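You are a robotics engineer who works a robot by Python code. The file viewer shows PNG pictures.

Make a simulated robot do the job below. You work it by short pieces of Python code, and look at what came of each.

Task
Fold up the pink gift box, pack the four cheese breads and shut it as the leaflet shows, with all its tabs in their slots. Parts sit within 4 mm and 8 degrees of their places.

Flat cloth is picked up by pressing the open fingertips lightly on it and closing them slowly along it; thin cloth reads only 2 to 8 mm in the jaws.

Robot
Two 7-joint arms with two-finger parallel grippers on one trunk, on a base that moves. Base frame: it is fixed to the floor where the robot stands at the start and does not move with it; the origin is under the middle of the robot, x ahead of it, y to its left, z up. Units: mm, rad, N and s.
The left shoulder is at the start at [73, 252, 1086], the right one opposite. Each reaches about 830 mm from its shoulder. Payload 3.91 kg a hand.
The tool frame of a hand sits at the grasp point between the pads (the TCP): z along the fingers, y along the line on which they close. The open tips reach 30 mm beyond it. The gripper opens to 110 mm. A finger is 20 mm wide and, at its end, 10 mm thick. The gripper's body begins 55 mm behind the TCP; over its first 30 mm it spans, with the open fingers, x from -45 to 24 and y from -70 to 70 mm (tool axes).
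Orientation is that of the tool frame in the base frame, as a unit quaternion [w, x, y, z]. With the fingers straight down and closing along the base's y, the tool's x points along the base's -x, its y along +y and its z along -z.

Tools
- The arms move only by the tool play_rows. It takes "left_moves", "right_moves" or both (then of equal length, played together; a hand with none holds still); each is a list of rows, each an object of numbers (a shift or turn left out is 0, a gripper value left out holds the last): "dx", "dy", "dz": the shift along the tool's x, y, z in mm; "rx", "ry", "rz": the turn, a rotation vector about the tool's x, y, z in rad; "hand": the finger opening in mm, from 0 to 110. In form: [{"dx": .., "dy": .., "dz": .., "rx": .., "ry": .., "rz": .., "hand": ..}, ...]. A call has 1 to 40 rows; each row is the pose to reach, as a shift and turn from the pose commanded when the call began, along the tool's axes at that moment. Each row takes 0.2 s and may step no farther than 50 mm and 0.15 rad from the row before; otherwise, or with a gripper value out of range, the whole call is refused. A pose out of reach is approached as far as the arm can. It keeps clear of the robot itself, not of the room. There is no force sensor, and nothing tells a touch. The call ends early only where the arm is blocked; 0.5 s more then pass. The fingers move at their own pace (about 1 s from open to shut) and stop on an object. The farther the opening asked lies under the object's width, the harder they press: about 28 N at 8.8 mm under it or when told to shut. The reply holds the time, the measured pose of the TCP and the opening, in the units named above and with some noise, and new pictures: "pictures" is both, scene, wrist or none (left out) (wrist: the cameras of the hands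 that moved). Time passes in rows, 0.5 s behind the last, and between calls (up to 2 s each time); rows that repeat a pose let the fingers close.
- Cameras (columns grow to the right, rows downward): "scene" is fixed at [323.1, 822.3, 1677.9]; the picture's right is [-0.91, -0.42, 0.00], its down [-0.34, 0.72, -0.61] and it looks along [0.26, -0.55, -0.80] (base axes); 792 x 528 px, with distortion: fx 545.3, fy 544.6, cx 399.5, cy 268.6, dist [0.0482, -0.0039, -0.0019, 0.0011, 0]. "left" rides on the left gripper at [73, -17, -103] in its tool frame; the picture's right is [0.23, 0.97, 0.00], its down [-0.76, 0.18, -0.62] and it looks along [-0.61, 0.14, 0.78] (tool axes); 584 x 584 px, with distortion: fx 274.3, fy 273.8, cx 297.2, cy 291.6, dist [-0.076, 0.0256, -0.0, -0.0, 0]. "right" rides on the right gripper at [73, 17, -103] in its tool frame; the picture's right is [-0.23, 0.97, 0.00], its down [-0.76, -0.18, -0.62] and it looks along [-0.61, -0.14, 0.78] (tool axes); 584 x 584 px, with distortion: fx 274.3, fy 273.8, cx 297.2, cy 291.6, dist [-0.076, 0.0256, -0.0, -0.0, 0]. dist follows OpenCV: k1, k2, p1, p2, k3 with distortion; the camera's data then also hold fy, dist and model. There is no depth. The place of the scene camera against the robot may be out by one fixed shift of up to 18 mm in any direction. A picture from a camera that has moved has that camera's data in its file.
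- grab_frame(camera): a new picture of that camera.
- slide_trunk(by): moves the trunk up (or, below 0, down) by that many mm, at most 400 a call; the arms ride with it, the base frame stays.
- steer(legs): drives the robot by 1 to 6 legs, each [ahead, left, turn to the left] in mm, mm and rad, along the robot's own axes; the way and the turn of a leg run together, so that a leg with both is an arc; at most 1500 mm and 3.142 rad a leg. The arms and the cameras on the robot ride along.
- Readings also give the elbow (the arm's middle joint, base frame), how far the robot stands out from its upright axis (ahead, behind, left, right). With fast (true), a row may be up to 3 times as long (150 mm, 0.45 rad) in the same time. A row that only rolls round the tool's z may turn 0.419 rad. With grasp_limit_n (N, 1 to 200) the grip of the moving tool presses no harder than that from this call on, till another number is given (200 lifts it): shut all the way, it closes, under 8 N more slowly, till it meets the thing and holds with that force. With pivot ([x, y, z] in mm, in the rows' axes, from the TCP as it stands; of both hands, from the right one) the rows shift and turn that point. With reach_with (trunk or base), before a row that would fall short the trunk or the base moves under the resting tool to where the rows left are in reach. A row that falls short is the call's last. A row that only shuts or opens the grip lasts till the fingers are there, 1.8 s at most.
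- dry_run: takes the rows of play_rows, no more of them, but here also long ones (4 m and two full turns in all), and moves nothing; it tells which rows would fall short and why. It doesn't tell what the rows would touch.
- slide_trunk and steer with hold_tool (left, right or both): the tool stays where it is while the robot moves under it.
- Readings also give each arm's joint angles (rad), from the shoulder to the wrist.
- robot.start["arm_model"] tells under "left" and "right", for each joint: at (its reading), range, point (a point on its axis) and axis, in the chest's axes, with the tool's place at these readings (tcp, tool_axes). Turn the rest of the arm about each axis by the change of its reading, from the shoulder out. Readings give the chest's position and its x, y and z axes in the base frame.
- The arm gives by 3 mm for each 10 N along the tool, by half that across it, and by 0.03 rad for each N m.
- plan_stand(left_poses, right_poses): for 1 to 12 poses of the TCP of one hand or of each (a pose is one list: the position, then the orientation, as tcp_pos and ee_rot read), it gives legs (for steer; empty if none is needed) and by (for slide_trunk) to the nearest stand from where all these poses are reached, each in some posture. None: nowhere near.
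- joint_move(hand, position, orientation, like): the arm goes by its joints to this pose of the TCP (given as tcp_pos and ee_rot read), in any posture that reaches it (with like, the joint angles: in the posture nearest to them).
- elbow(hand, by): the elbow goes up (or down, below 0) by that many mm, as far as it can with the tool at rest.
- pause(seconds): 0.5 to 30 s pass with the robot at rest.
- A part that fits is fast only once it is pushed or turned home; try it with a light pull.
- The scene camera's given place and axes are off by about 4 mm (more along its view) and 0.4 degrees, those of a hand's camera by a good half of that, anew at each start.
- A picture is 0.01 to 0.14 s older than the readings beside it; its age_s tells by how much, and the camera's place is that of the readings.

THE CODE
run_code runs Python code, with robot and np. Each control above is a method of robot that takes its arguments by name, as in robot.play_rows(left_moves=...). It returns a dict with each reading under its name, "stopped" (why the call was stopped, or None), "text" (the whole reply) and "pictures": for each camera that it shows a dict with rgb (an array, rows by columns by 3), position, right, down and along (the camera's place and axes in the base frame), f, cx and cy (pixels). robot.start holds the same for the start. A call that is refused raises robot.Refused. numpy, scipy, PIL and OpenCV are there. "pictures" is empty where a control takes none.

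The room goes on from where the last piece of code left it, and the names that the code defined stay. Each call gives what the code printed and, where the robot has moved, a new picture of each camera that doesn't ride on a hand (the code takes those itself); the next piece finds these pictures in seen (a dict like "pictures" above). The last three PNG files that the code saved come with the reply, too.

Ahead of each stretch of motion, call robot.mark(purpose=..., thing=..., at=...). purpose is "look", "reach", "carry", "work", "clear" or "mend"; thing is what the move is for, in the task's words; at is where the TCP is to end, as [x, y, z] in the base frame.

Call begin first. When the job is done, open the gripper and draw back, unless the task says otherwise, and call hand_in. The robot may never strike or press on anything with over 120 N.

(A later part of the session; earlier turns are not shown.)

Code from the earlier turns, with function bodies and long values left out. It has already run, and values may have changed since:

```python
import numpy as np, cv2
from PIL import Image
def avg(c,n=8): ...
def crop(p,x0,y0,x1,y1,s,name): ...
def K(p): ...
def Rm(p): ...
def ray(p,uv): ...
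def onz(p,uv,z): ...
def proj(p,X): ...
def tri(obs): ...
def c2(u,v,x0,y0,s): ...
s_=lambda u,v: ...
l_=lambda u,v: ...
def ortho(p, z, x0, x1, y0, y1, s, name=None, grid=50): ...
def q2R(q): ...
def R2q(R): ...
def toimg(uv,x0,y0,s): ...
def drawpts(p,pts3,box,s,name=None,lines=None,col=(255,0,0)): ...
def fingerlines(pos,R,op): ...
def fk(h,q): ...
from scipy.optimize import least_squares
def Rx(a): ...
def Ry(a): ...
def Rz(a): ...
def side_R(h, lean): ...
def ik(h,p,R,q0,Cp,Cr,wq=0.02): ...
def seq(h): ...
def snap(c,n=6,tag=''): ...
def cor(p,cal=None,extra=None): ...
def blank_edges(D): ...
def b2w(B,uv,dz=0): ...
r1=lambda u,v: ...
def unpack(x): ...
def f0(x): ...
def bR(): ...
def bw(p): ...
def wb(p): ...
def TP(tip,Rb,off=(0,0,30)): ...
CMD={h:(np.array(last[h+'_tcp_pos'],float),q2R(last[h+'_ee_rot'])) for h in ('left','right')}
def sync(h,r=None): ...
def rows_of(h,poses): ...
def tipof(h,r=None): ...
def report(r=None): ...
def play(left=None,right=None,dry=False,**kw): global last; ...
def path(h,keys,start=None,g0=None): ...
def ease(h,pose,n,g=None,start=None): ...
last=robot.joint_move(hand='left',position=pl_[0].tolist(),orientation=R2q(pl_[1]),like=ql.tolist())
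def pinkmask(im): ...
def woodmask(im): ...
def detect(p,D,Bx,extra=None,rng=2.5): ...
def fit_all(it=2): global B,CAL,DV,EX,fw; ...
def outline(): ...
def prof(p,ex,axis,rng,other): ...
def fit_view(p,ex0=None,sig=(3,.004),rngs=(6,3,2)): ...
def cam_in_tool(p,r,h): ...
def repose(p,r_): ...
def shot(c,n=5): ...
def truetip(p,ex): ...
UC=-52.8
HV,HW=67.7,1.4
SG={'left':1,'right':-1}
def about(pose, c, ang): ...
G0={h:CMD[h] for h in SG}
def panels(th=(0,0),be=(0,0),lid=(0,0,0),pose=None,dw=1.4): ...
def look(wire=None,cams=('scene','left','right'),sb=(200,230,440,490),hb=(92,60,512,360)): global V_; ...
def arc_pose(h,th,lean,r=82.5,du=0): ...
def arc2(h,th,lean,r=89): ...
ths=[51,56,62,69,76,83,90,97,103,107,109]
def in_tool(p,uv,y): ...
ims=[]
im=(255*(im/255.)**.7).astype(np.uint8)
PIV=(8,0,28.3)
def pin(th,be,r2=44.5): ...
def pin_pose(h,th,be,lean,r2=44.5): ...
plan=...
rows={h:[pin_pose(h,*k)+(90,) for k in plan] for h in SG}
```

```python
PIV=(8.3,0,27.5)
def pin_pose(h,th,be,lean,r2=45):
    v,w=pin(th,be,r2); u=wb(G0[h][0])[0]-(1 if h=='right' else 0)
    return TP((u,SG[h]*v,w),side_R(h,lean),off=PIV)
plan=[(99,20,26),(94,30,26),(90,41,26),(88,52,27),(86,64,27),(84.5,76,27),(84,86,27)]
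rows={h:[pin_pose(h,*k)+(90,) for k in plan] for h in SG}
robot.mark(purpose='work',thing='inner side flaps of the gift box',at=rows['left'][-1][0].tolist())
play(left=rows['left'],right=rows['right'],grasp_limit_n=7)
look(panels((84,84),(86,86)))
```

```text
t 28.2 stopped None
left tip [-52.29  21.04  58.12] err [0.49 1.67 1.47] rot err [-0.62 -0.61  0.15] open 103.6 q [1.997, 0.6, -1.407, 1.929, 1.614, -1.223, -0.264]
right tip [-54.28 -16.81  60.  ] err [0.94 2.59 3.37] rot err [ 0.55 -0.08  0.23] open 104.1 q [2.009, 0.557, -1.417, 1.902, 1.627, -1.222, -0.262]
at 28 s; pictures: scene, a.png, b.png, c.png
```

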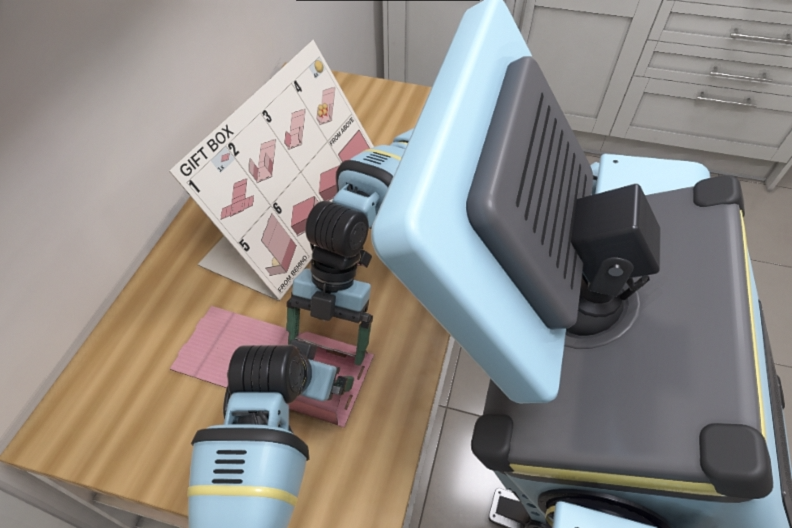

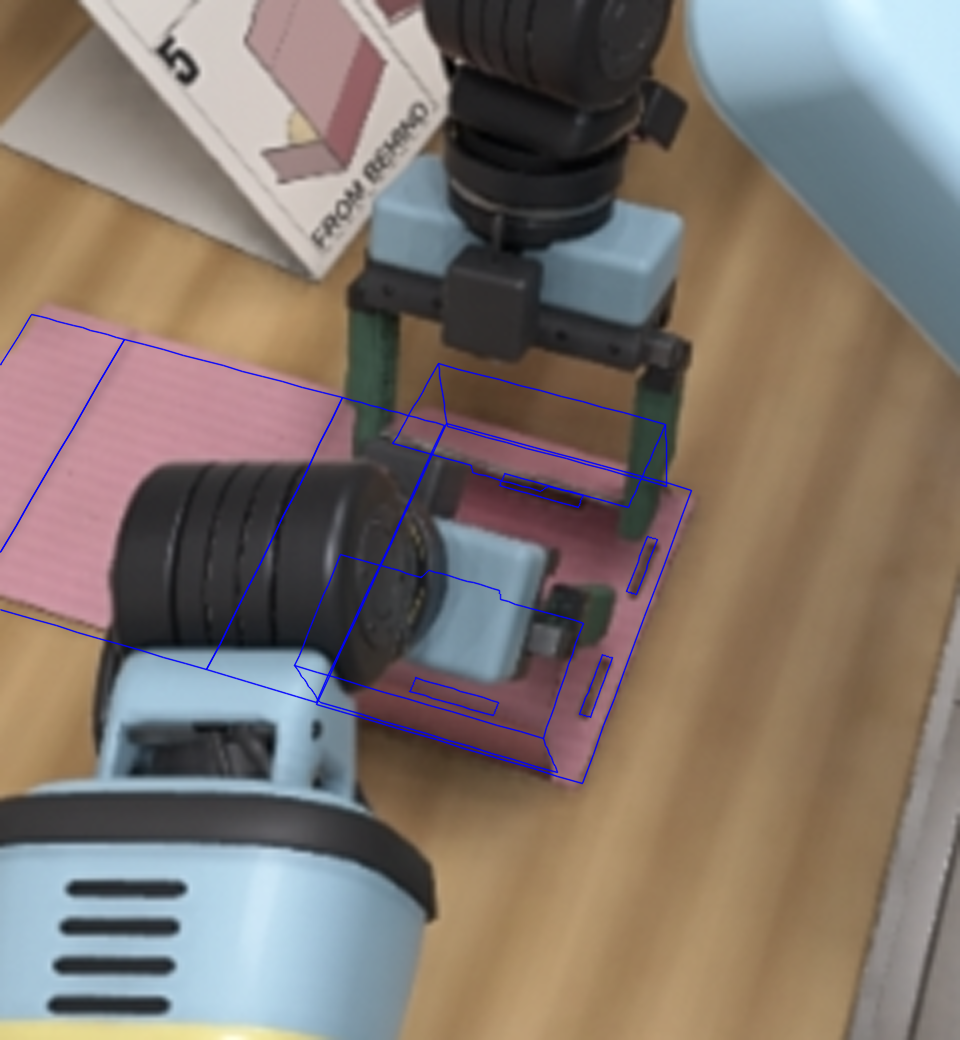

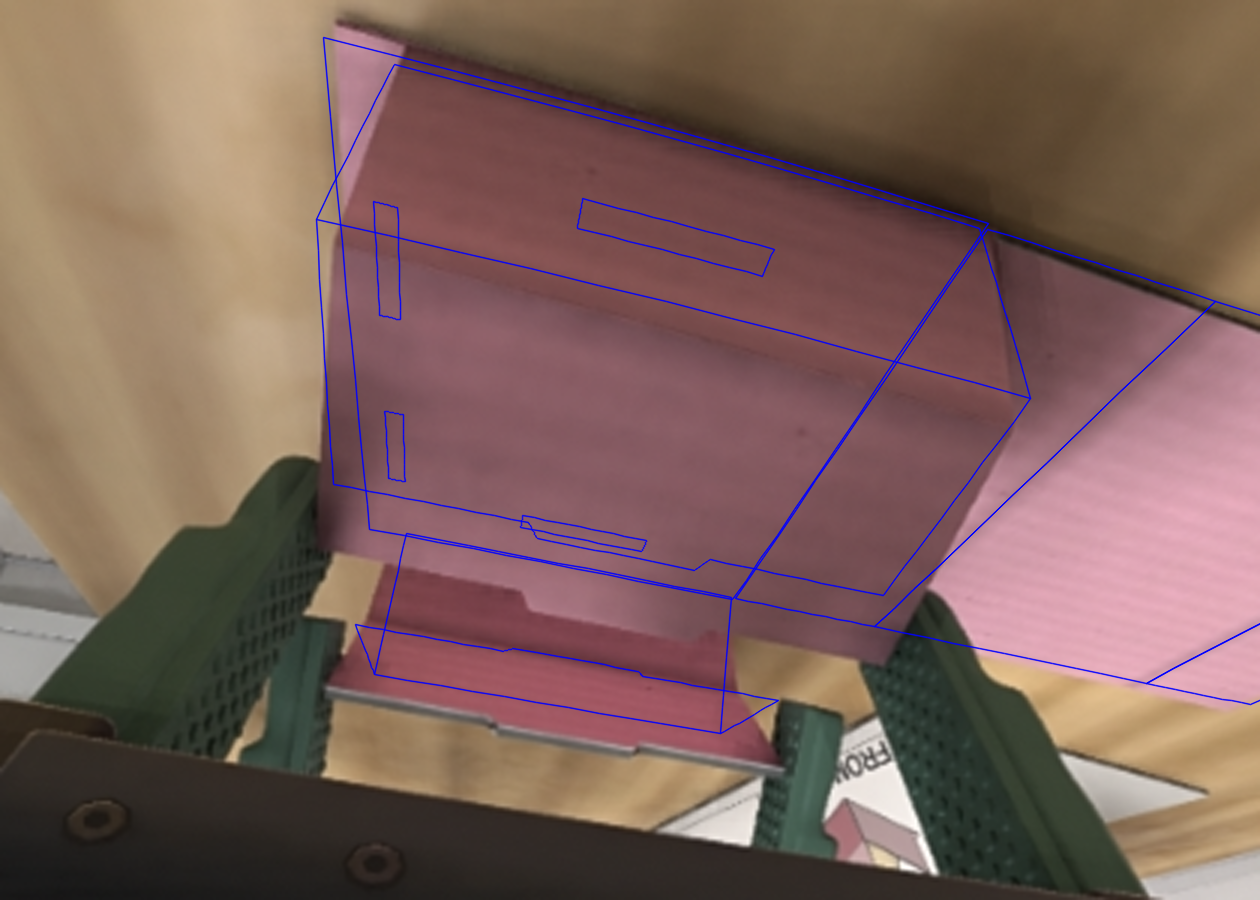

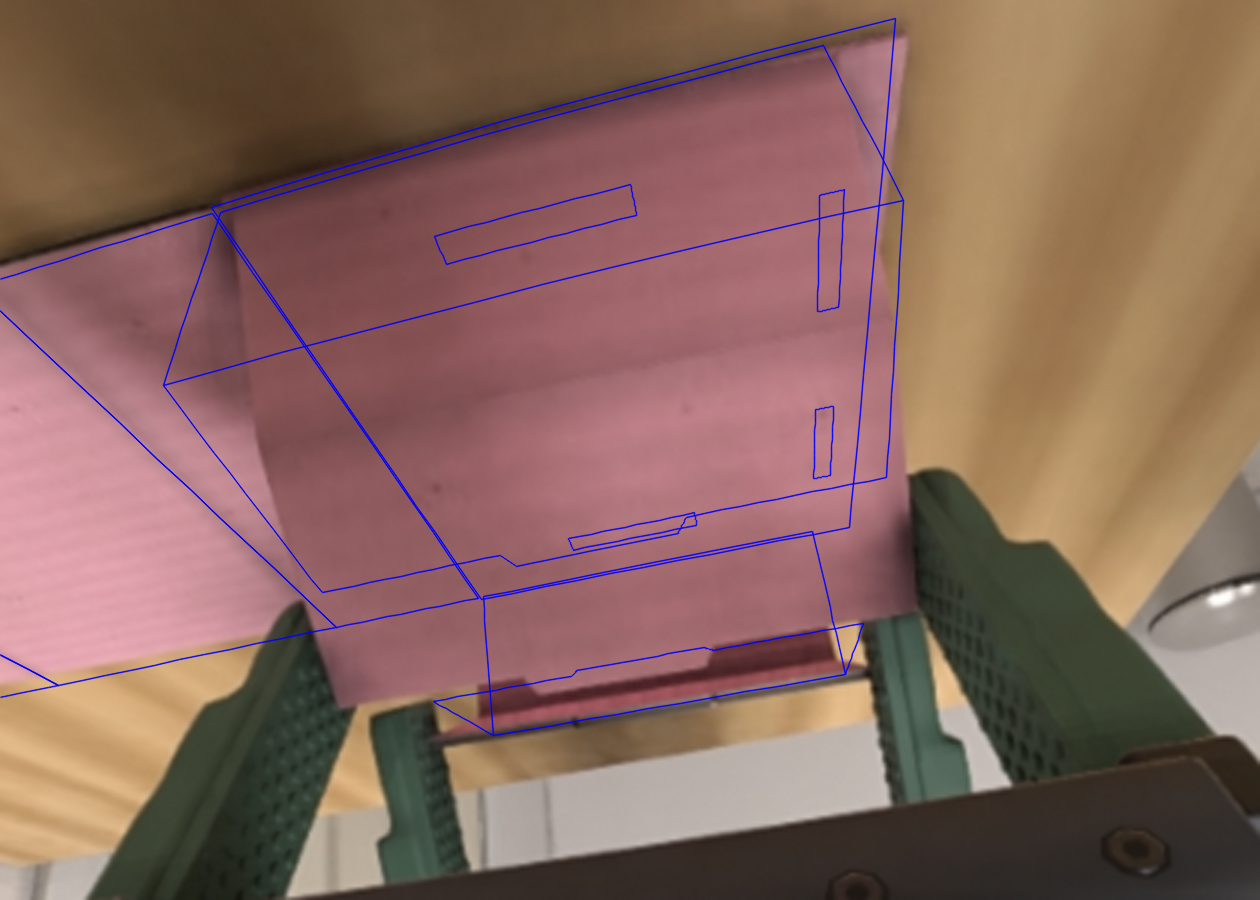

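```python
TH=2.7
def mp(X,name):
    """model point in the box frame. X: dict of angles. name=(part,u or v,along,face) face +1 inner/top, -1 outer"""
    part,a,l,fc=name
    if part=='base': return np.array([a,l,HW+fc*TH/2])
    if part[0] in 'LR':
        s=1 if part[0]=='L' else -1; t=np.radians(X['th'+part[0]]); b=t+np.radians(X['be'+part[0]])
        d=lambda x:np.array([np.cos(x),np.sin(x)]); n=lambda x:np.array([-np.sin(x),np.cos(x)])
        o=np.array([HV,HW])
        if part[1]=='w': q=o+l*d(t)+fc*TH/2*n(t)
        elif part[1]=='m': q=o+46*d(t)+fc*TH/2*n((t+b)/2)
        else: q=o+46*d(t)+l*d(b)+fc*TH/2*n(b)
        return np.array([a,s*q[0],q[1]])
    o=np.array([.5,HW]); ang=0
    for nm,L_,k in (('back',49.1,'a1'),('lid',108,'a2'),('front',47,'a3')):
        ang+=np.radians(X[k]); d=np.array([np.cos(ang),np.sin(ang)]); n=np.array([-d[1],d[0]])
        if nm==part: q=o+l*d+fc*TH/2*n; return np.array([q[0],a,q[1]])
        o=o+L_*d
def posed(X,p): return bw(Rz(X['yaw'])@Rx(X.get('roll',0))@Ry(X.get('pitch',0))@(np.array(p)-[-53,0,0])+[-53+X['du'],X['dv'],X.get('dw',0)])
X=dict(du=0,dv=0,yaw=0,dw=0,roll=0,pitch=0,thL=95,beL=55,thR=110,beR=30,a1=0,a2=0,a3=0)
def fitX(X,obs,free,camsig=.8):
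    cams=sorted({id(p):p for p,_,_ in obs if p['cam']!='scene'}.items()); idx={k:i for i,(k,_) in enumerate(cams)}
    def f(x):
        Y=dict(X); Y.update(zip(free,x)); e=x[len(free):].reshape(-1,3); res=[]
        for p,nm,uv in obs:
            ex=np.r_[e[idx[id(p)]],0,0,0] if p['cam']!='scene' else None
            res+=list((proj(cor(p,None,ex),posed(Y,mp(Y,nm)))-uv)/(.7 if p['cam']=='scene' else 1.2))
        return np.r_[res,e.ravel()/camsig]
    o=least_squares(f,np.r_[[X[k] for k in free],np.zeros(3*len(cams))],loss='soft_l1'); Y=dict(X); Y.update(zip(free,o.x))
    print({k:round(float(Y[k]),1) for k in free}); print('res',np.round(o.fun[:2*len(obs)].reshape(-1,2).T,1),'cam',o.x[len(free):]); return Y
def wire(X): return panels((X['thL'],X['thR']),(X['beL'],X['beR']),(X['a1'],X['a2'],X['a3']),lambda p:posed(X,p))
h_=lambda u,v:c2(u,v,92,60,3); sc_=lambda u,v:c2(u,v,200,230,4)
U0,U1=-104.6,-1.
l,r_,s=V_['left'],V_['right'],V_['scene']
obs=[(l,('base',-115.7,69,1),h_(337,24)),(l,('Lm',U0,0,-1),h_(335,240)),(l,('Lm',U1,0,-1),h_(1015,425)),(l,('Lf',U0,46.7,-1),h_(318,548)),(l,('Lf',U1,46.7,-1),h_(885,665)),(l,('Lw',U1,1,-1),h_(995,233)),
(l,('Rf',U0,46.7,0),h_(327,692)),(l,('Rf',U1,46.7,0),h_(782,768)),
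(r_,('base',-115.7,-69,1),h_(907,37)),(r_,('Rw',U1,1,-1),h_(232,197)),(r_,('Rm',U1,0,-1),h_(258,445)),(r_,('Rm',U0,0,-1),h_(895,320)),(r_,('Rf',U0,46.7,-1),h_(915,610)),(r_,('Rf',U1,46.7,-1),h_(338,707)),(r_,('Lf',U0,46.7,0),h_(868,670)),(r_,('Lf',U1,46.7,0),h_(432,740)),
(s,('front',-68,47,1),sc_(45,305))]
X=fitX(X,obs,['du','dv','yaw','thL','beL','thR','beR'])
for h in SG:
    P0=h[0].upper(); R=q2R(last[h+'_ee_rot']); t=np.array(last[h+'_tcp_pos'])
    print(h,[R.T@(posed(X,mp(X,(P0+'f',u,L_,0)))-t) for u in (U0,U1) for L_ in (46.7,30)])
for c,nm in zip(('scene','left','right'),'abc'): drawpts(cor(V_[c]),[],(200,230,440,490) if c=='scene' else (92,60,512,360),4 if c=='scene' else 3,nm+'.png',wire(X),(0,0,255))
```

```text
{'du': -0.2, 'dv': 1.5, 'yaw': -2.0, 'thL': 91.4, 'beL': 61.5, 'thR': 110.5, 'beR': 24.7}
res [[-0.3  0.1  1.2 -0.2 -0.1 -0.9 -0.4  0.9  0.5 -0.3 -0.5 -0.2  0.2  0.5  1.  -1.1 -0.4]
 [-0.2  0.   1.3 -0.5  0.  -0.3 -0.5  1.3 -0.1  0.4  0.6 -0.7  0.3 -0.   0.   0.3 -1.5]] cam [ 0.13  2.   -0.84 -0.14  0.22 -0.97]
left [array([  1.39, -51.5 ,  16.78]), array([ 18.08, -51.01,  16.63]), array([-1.56, 52.03, 19.56]), array([15.13, 52.51, 19.41])]
right [array([-9.73, 51.13, 15.33]), array([ 6.2 , 51.61, 20.3 ]), array([ -6.08, -52.39,  13.58]), array([  9.86, -51.91,  18.56])]
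at 28 s; pictures: a.png, b.png, c.png
```

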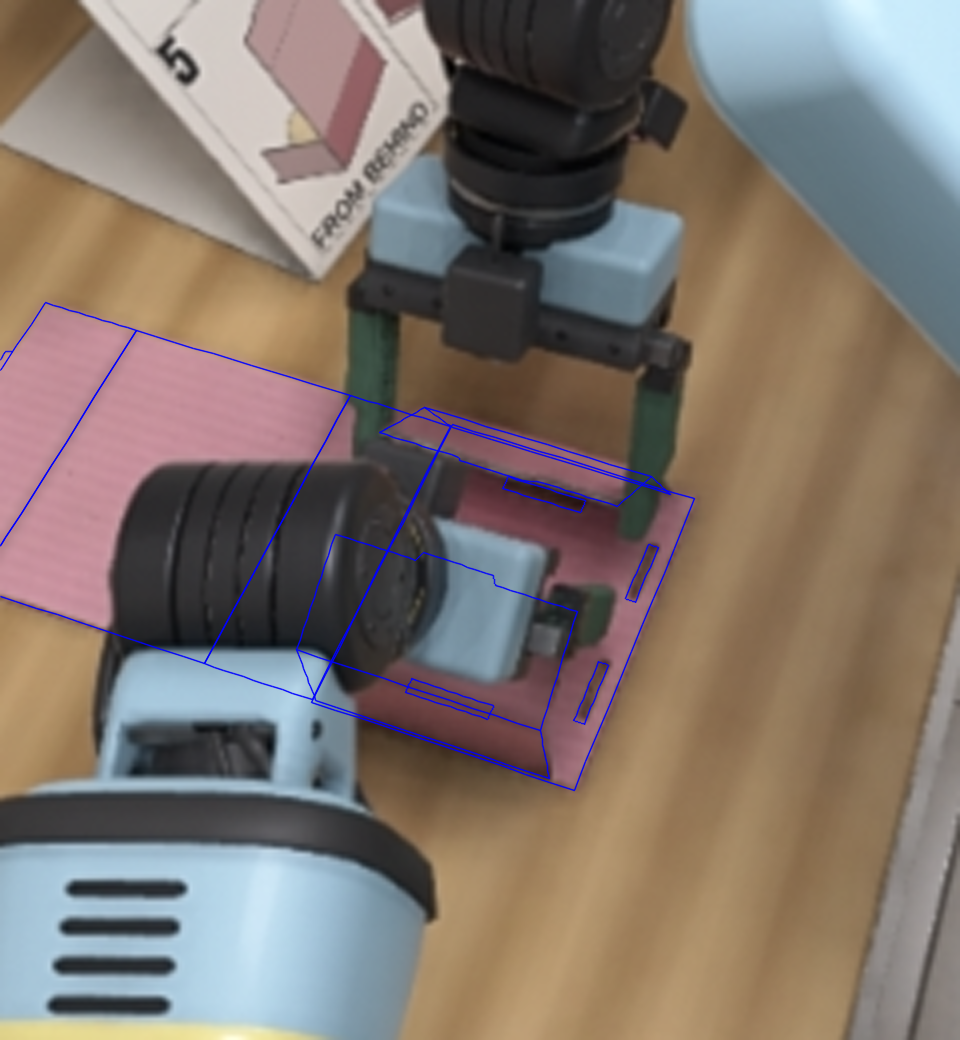

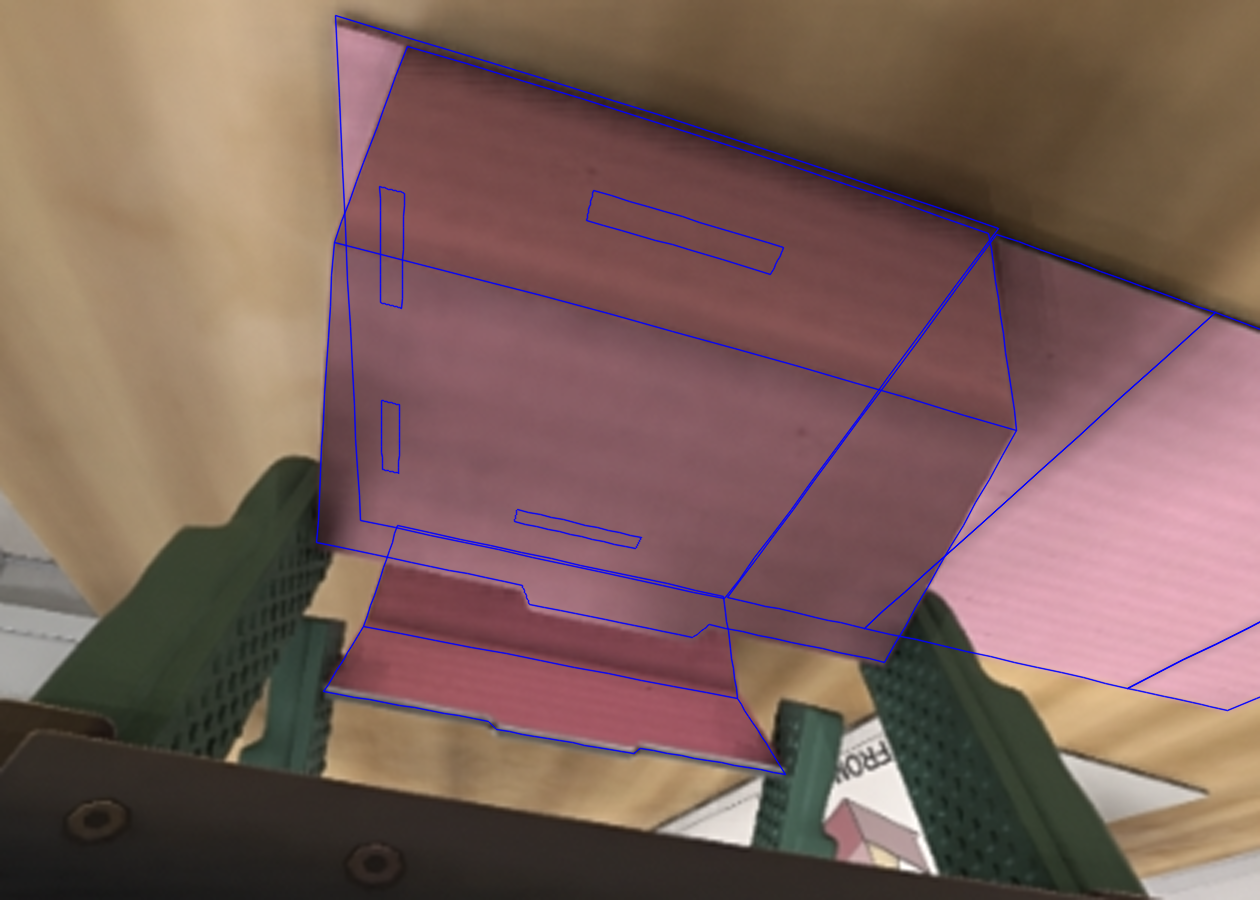

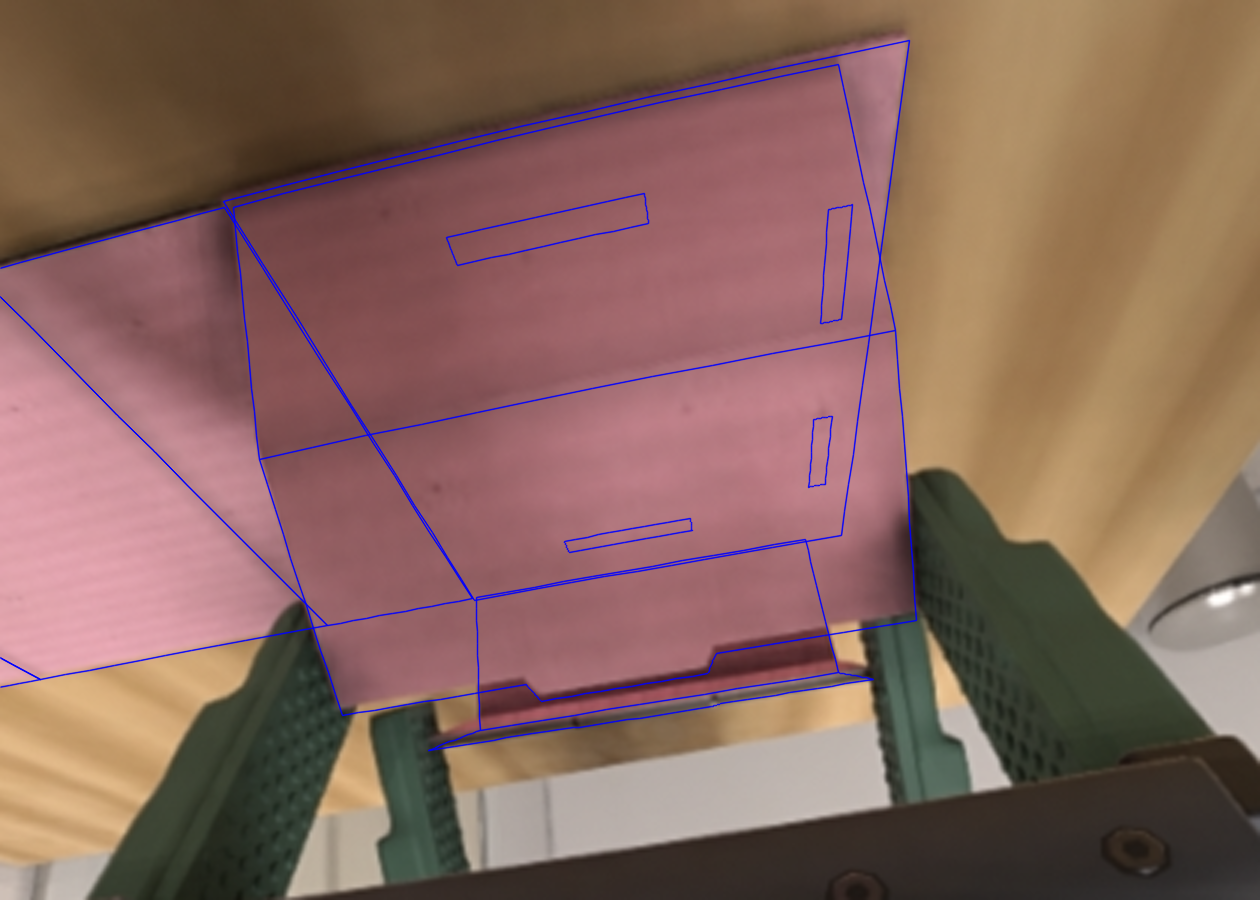

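```python
def meas(h): return np.array(last[h+'_tcp_pos'],float),q2R(last[h+'_ee_rot'])
def mid(h,th): return np.array([X['dv']+SG[h]*(HV+46*np.cos(np.radians(th))),HW+46*np.sin(np.radians(th))])
def flapmove(h,pose,th0,ph0,th,ph):
    p,R=about(pose,mid(h,th0),SG[h]*(ph-ph0)); d=mid(h,th)-mid(h,th0); return p+bR()@np.array([0,d[0],d[1]]),R
A0={h:((meas(h)[0]+CMD[h][0])/2,CMD[h][1]) for h in SG}
T0={'left':(X['thL'],X['thL']+X['beL']),'right':(X['thR'],X['thR']+X['beR'])}
T1={'left':(78,158),'right':(78,159)}
rows={}
for h in SG:
    rows[h]=[flapmove(h,A0[h],*T0[h],*(np.array(T0[h])*(1-s)+np.array(T1[h])*s))+(80,) for s in (0,.1,.28,.48,.68,.87,1)]
    p,R,_=rows[h][-1]; print(h,wb(p+R[:,2]*30),wb(p+R@[-45,0,-55]),wb(p+R@[0,0,-190]))
play(left=rows['left'],right=rows['right'],dry=True)
robot.mark(purpose='work',thing='inner side flaps of the gift box',at=rows['left'][-1][0].tolist())
play(left=rows['left'],right=rows['right'],grasp_limit_n=22)
X.update(thL=78,beL=80,thR=78,beR=81)
look(wire(X))
```

```text
left [-52.85  30.54  52.  ] [-52.85  20.52 147.65] [-52.85 112.66 256.09]
right [-54.73 -41.19  46.08] [-54.73  -0.9  133.41] [-54.73 -53.2  265.75]
every row is in reach
t 30.1 stopped None
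left tip [-52.3   31.16  53.95] err [0.14 0.81 1.87] rot err [-0.38 -0.85  0.  ] open 102.9 q [2.04, 0.583, -1.454, 1.92, 1.609, -1.281, -0.244]
right tip [-55.61 -42.31  46.25] err [-0.45 -1.17  0.17] rot err [0.1  0.82 0.03] open 102.9 q [2.159, 0.379, -1.567, 1.787, 1.628, -1.525, -0.168]
at 30 s; pictures: scene, a.png, b.png, c.png
```

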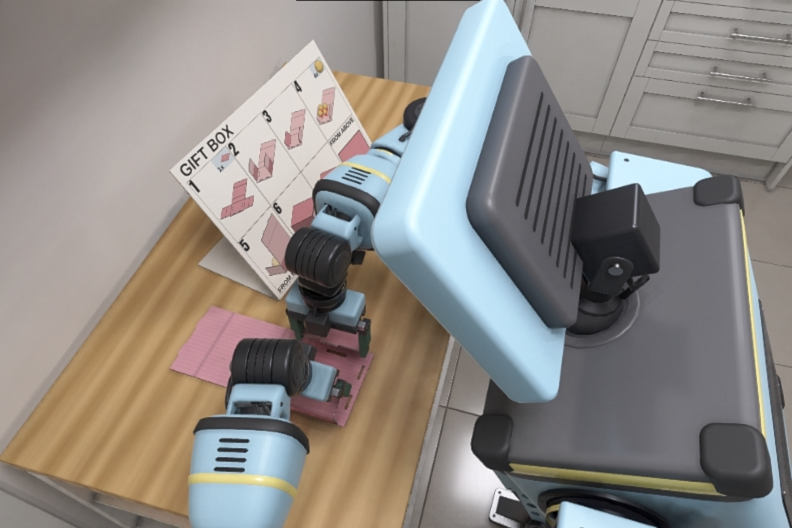

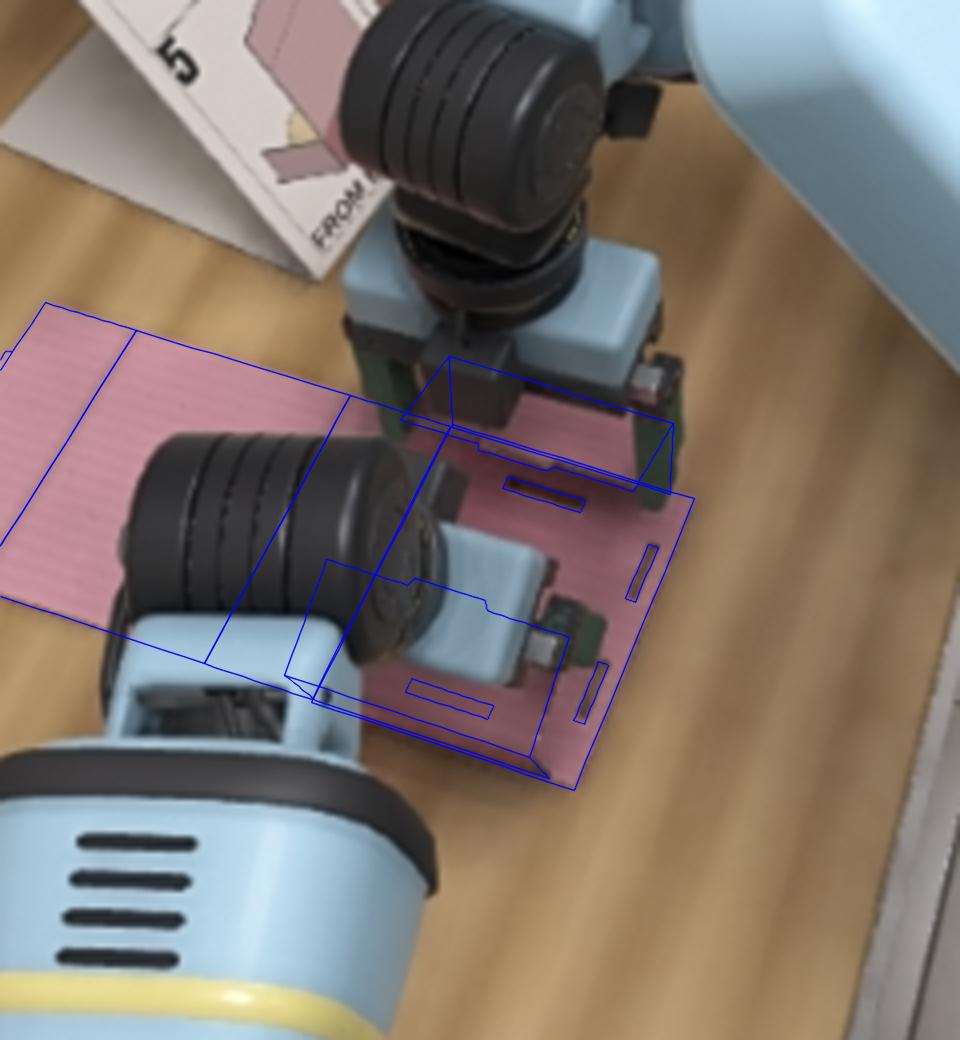

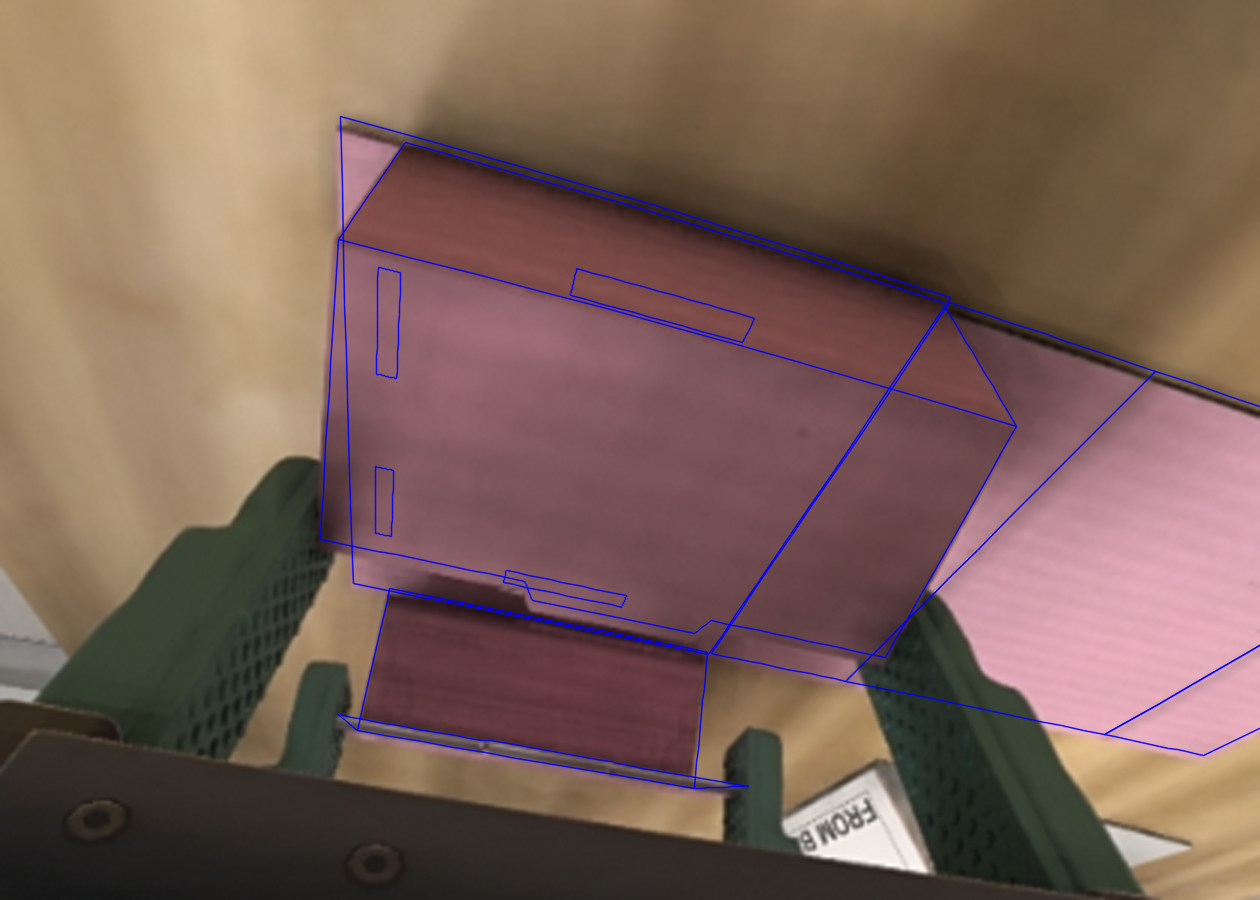

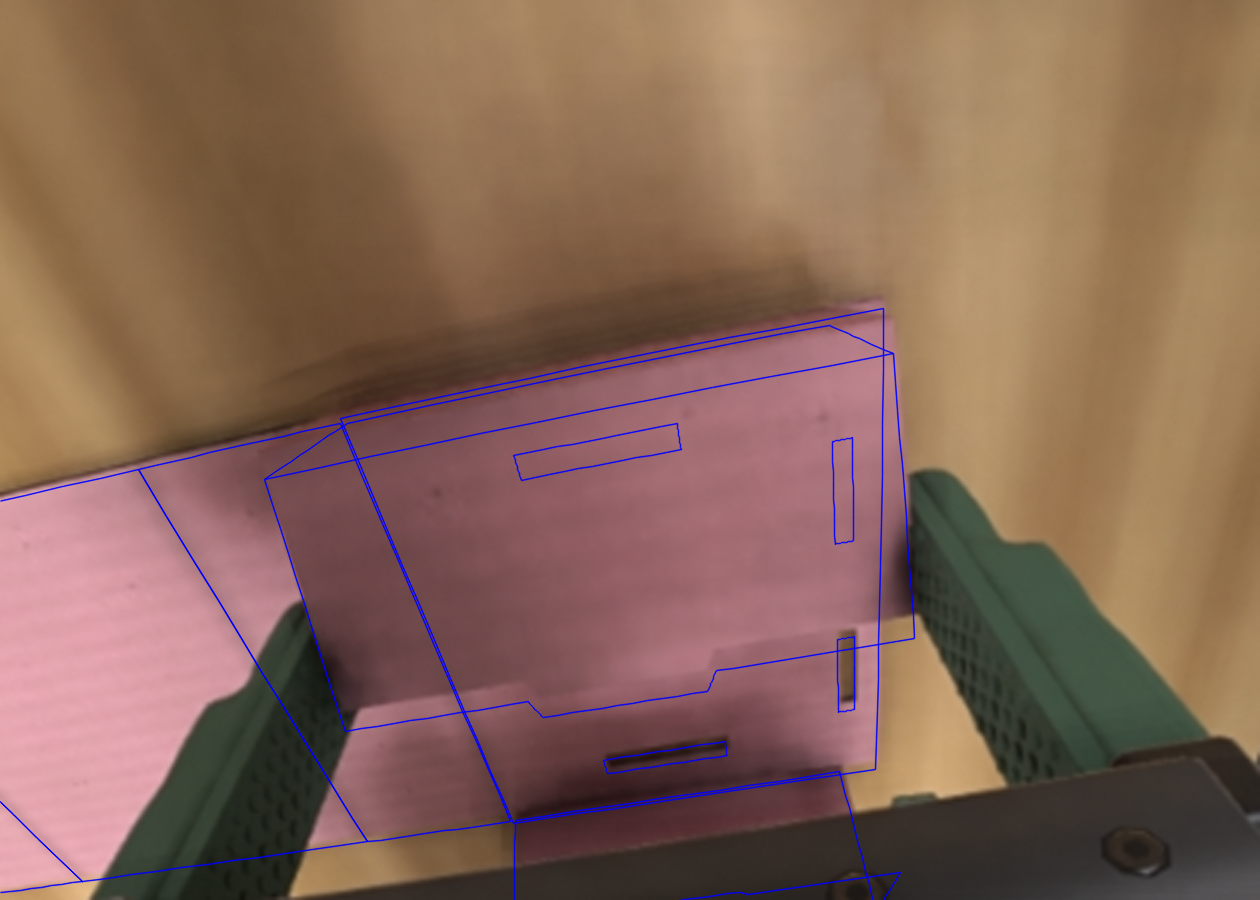

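```python
PV={'left':((4.5,0,18.2),42),'right':((.5,0,17),38)}
def pin2(h,th,ph,lean):
    off,r2=PV[h]; m=mid(h,th); u=wb(CMD[h][0])[0]
    return TP((u,m[0]+SG[h]*r2*np.cos(np.radians(ph)),m[1]+r2*np.sin(np.radians(ph))),side_R(h,lean),off=off)
for h in SG: print(h,wb(CMD[h][0]+CMD[h][1]@PV[h][0]),mid(h,77)+PV[h][1]*np.array([SG[h]*np.cos(np.radians(159)),np.sin(np.radians(159))]))
pl=[(78,164,22,6),(78.5,172,23,11),(79,182,23,15),(80,192,22,17),(81,202,20,17),(82,211,18,17),(83,217,17,17)]
rows={h:[pin2(h,t,f,a if h=='left' else b)+(80,) for t,f,a,b in pl] for h in SG}
for a,b in zip(rows['left'],rows['right']): print(wb(a[0]+a[1]@[-45,0,-55]),wb(b[0]+b[1]@[-45,0,-55]),wb(b[0]+b[1]@[0,0,30]))
play(left=rows['left'],right=rows['right'],dry=True)
robot.mark(purpose='work',thing='inner side flaps of the gift box',at=rows['left'][-1][0].tolist())
play(left=rows['left'],right=rows['right'],grasp_limit_n=8)
X.update(thL=83,beL=134,thR=83,beR=134)
look(wire(X))
```

```text
left [-52.85  39.12  61.26] [40.35 61.27]
right [-54.73 -42.4   59.03] [-41.06  59.84]
[-52.85  19.93 144.38] [-54.73  -1.5  133.23] [-54.73 -37.36  43.99]
[-52.85  19.83 139.04] [-54.73  -6.8  131.12] [-54.73 -34.75  39.1 ]
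[-52.85  19.06 131.81] [-54.73 -11.67 126.55] [-54.73 -33.14  32.8 ]
[-52.85  17.65 124.38] [-54.73 -14.54 120.96] [-54.73 -32.72  26.51]
[-52.85  15.99 116.82] [-54.73 -15.69 114.76] [-54.73 -33.87  20.31]
[-52.85  15.16 110.23] [-54.73 -17.55 109.54] [-54.73 -35.73  15.1 ]
[-52.85  15.34 106.25] [-54.73 -18.98 106.35] [-54.73 -37.16  11.9 ]
every row is in reach
t 31.9 stopped None
left tip [-52.7   34.14  14.04] err [-0.2  0.7  2.2] rot err [-0.17 -0.73 -0.04] open 103.3 q [2.009, 0.543, -1.515, 1.894, 1.531, -1.306, -0.227]
right tip [-53.61 -38.18  15.92] err [ 1.34 -1.05  4.01] rot err [ 0.07  0.53 -0.32] open 103.4 q [2.016, 0.515, -1.52, 1.869, 1.555, -1.309, -0.23]
at 32 s; pictures: scene, a.png, b.png, c.png
```

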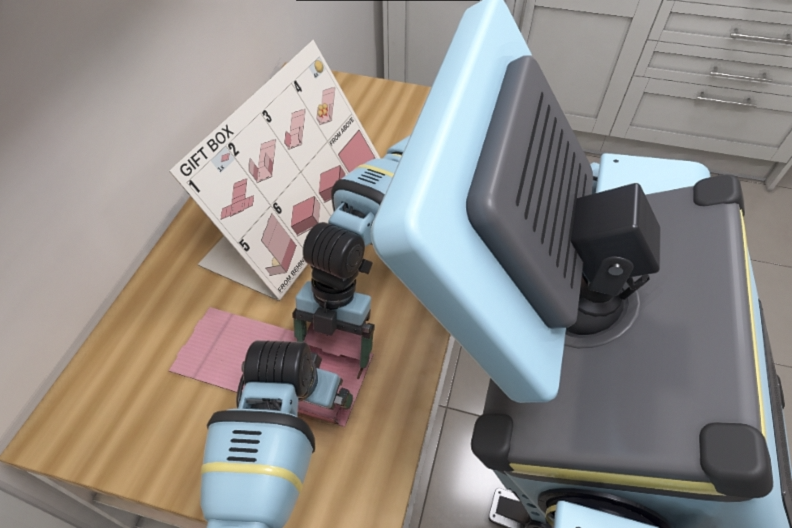

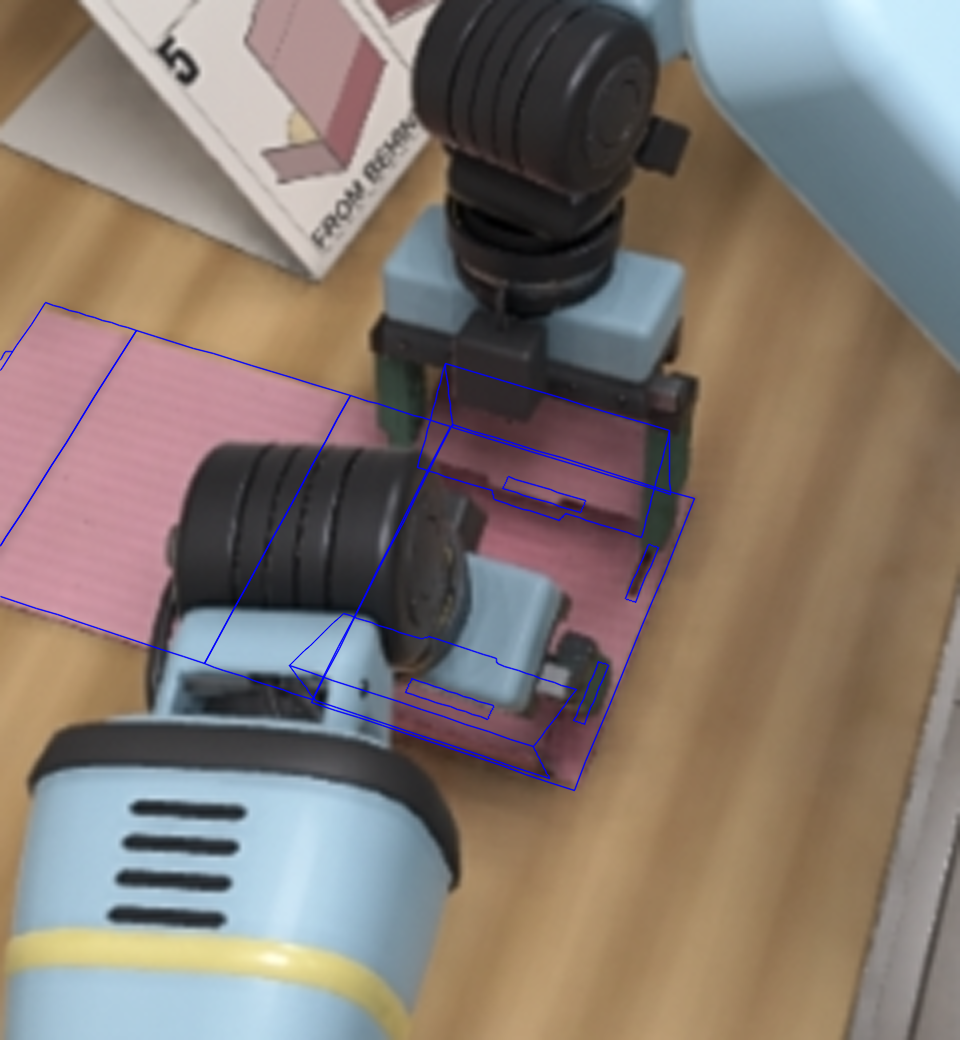

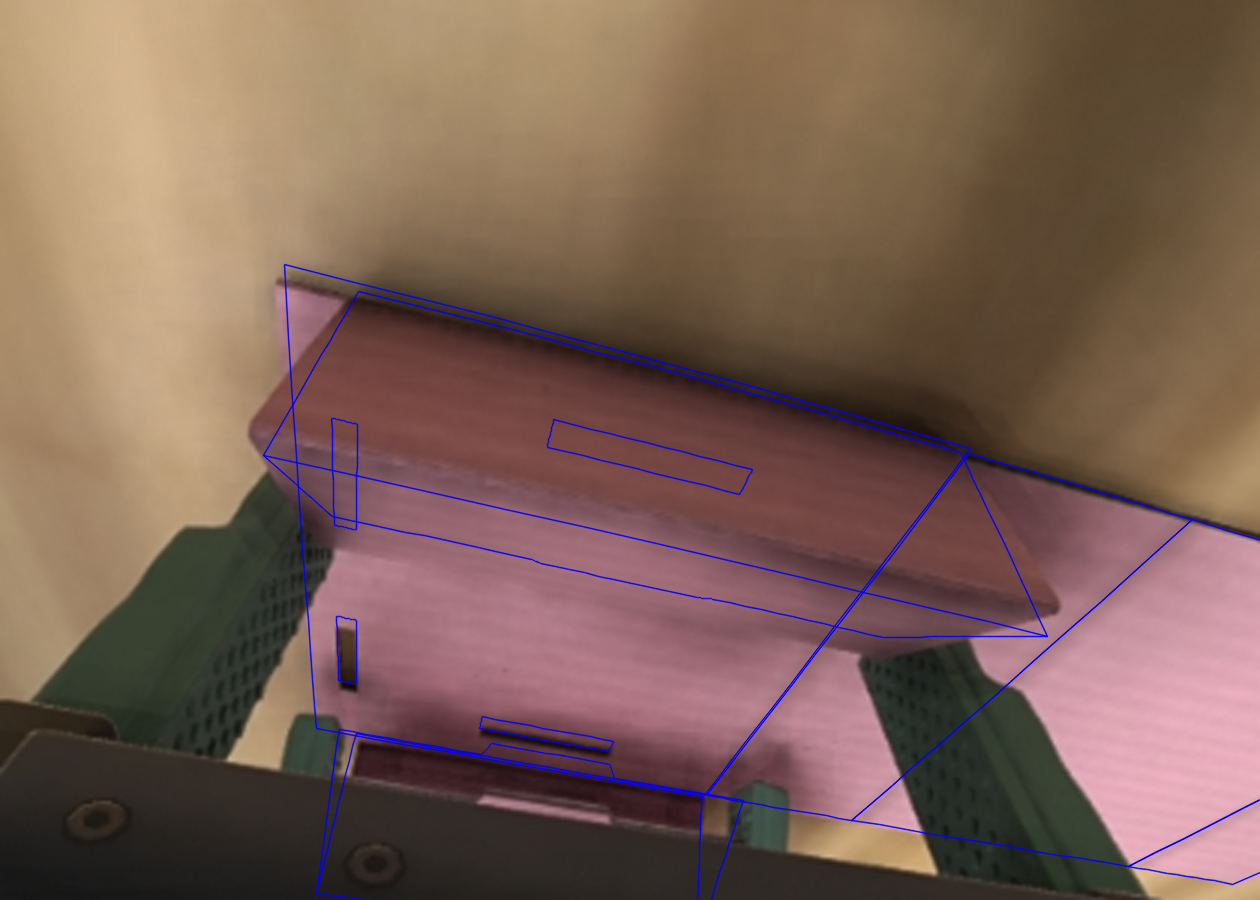

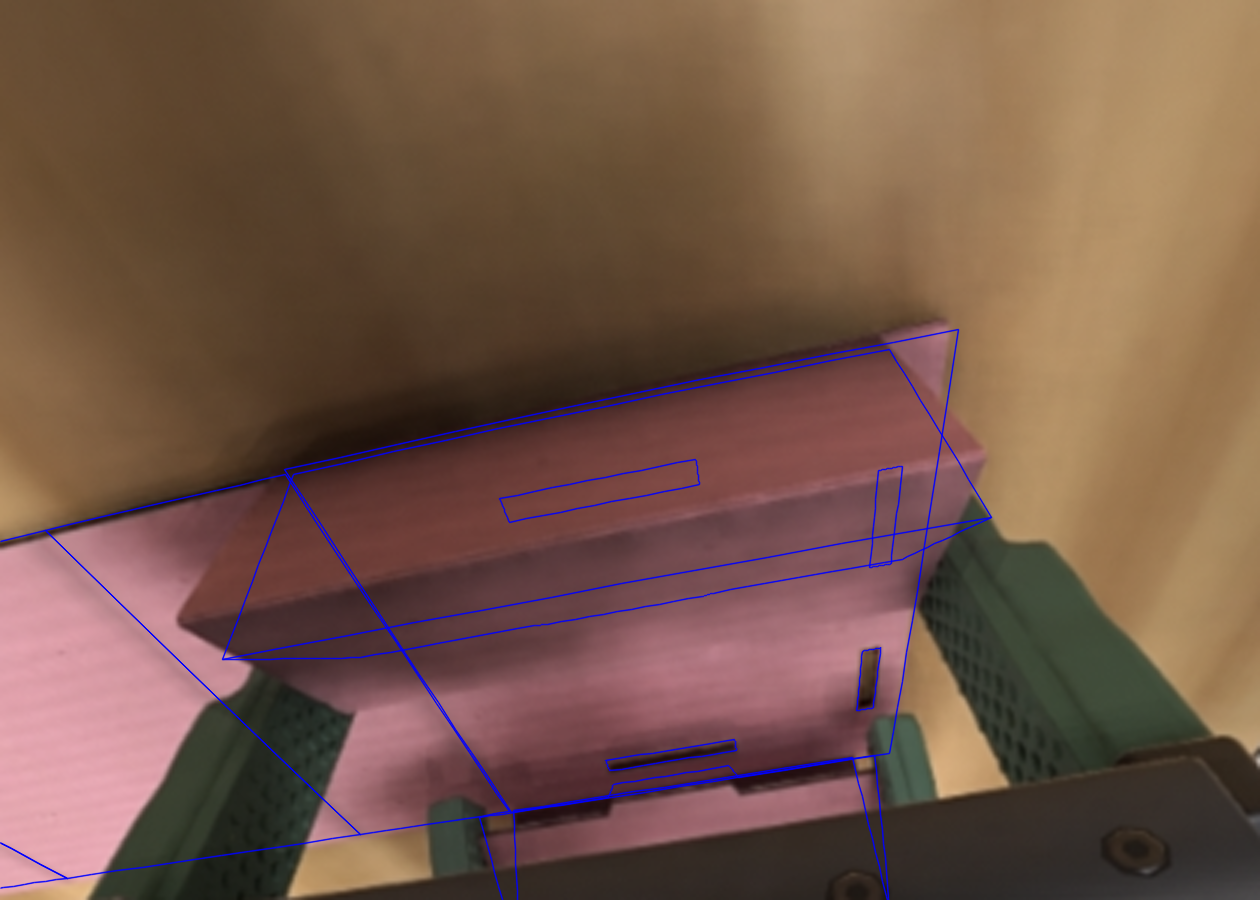

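```python
l,r_,s=V_['left'],V_['right'],V_['scene']
obs=[(l,('base',-115.7,69,1),h_(277,284)),(l,('Lm',U0,0,-1),h_(250,432)),(l,('Lm',U1,0,-1),h_(1060,606)),(l,('Lf',U1,46.7,-1),h_(870,655)),(l,('Lw',U1,1,-1),h_(975,455)),
(l,('Rf',-68,50.2,-1),h_(478,803)),(l,('base',-106.8,-42,1),h_(349,690)),
(r_,('base',-115.7,-69,1),h_(947,322)),(r_,('Rm',U1,0,-1),h_(178,620)),(r_,('Rm',U0,0,-1),h_(985,455)),(r_,('Rf',U1,46.7,-1),h_(345,713)),(r_,('Lf',-68,50.2,-1),h_(733,781)),(r_,('Lf',-38,50.2,-1),h_(612,797)),(r_,('base',-106.8,42,1),h_(866,711))]
Xh=fitX(X,obs,['du','dv','yaw','thL','beL','thR','beR'])
up={h:TP((UC,1+SG[h]*36,62),side_R(h,19)) for h in SG}
rows={h:[CMD[h]+(110,)]+ease(h,up[h],4,110) for h in SG}
robot.mark(purpose='reach',thing='inner side flaps of the gift box',at=up['left'][0].tolist())
play(left=rows['left'],right=rows['right'])
X=dict(Xh); X.update(thL=88,thR=88,beL=108,beR=108)
look(wire(X))
```

```text
{'du': 0.1, 'dv': -0.1, 'yaw': -1.2, 'thL': 76.7, 'beL': 133.7, 'thR': 74.3, 'beR': 123.4}
res [[-0.3  0.   0.4  3.8 -5.1  1.6 -0.4  0.8 -0.5  0.2  0.5 -0.9  0.3 -0.3]
 [ 0.1 -0.1  2.1 -0.  -1.  -1.5  0.4  0.1 -0.1 -0.2  0.8 -0.1  0.8 -1.1]] cam [ 0.53  0.04 -0.28  0.4   0.16 -0.8 ]
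t 33.6 stopped None
left tip [-50.76  38.12  63.38] err [2.09 1.25 1.33] rot err [-0.27  0.08 -0.05] open 110.2 q [2.056, 0.567, -1.436, 1.897, 1.632, -1.356, -0.244]
right tip [-52.77 -36.18  64.31] err [ 0.07 -1.1   2.33] rot err [-0.14 -0.04  0.36] open 109.7 q [2.077, 0.524, -1.457, 1.876, 1.635, -1.349, -0.237]
at 34 s; pictures: scene, a.png, b.png, c.png
```

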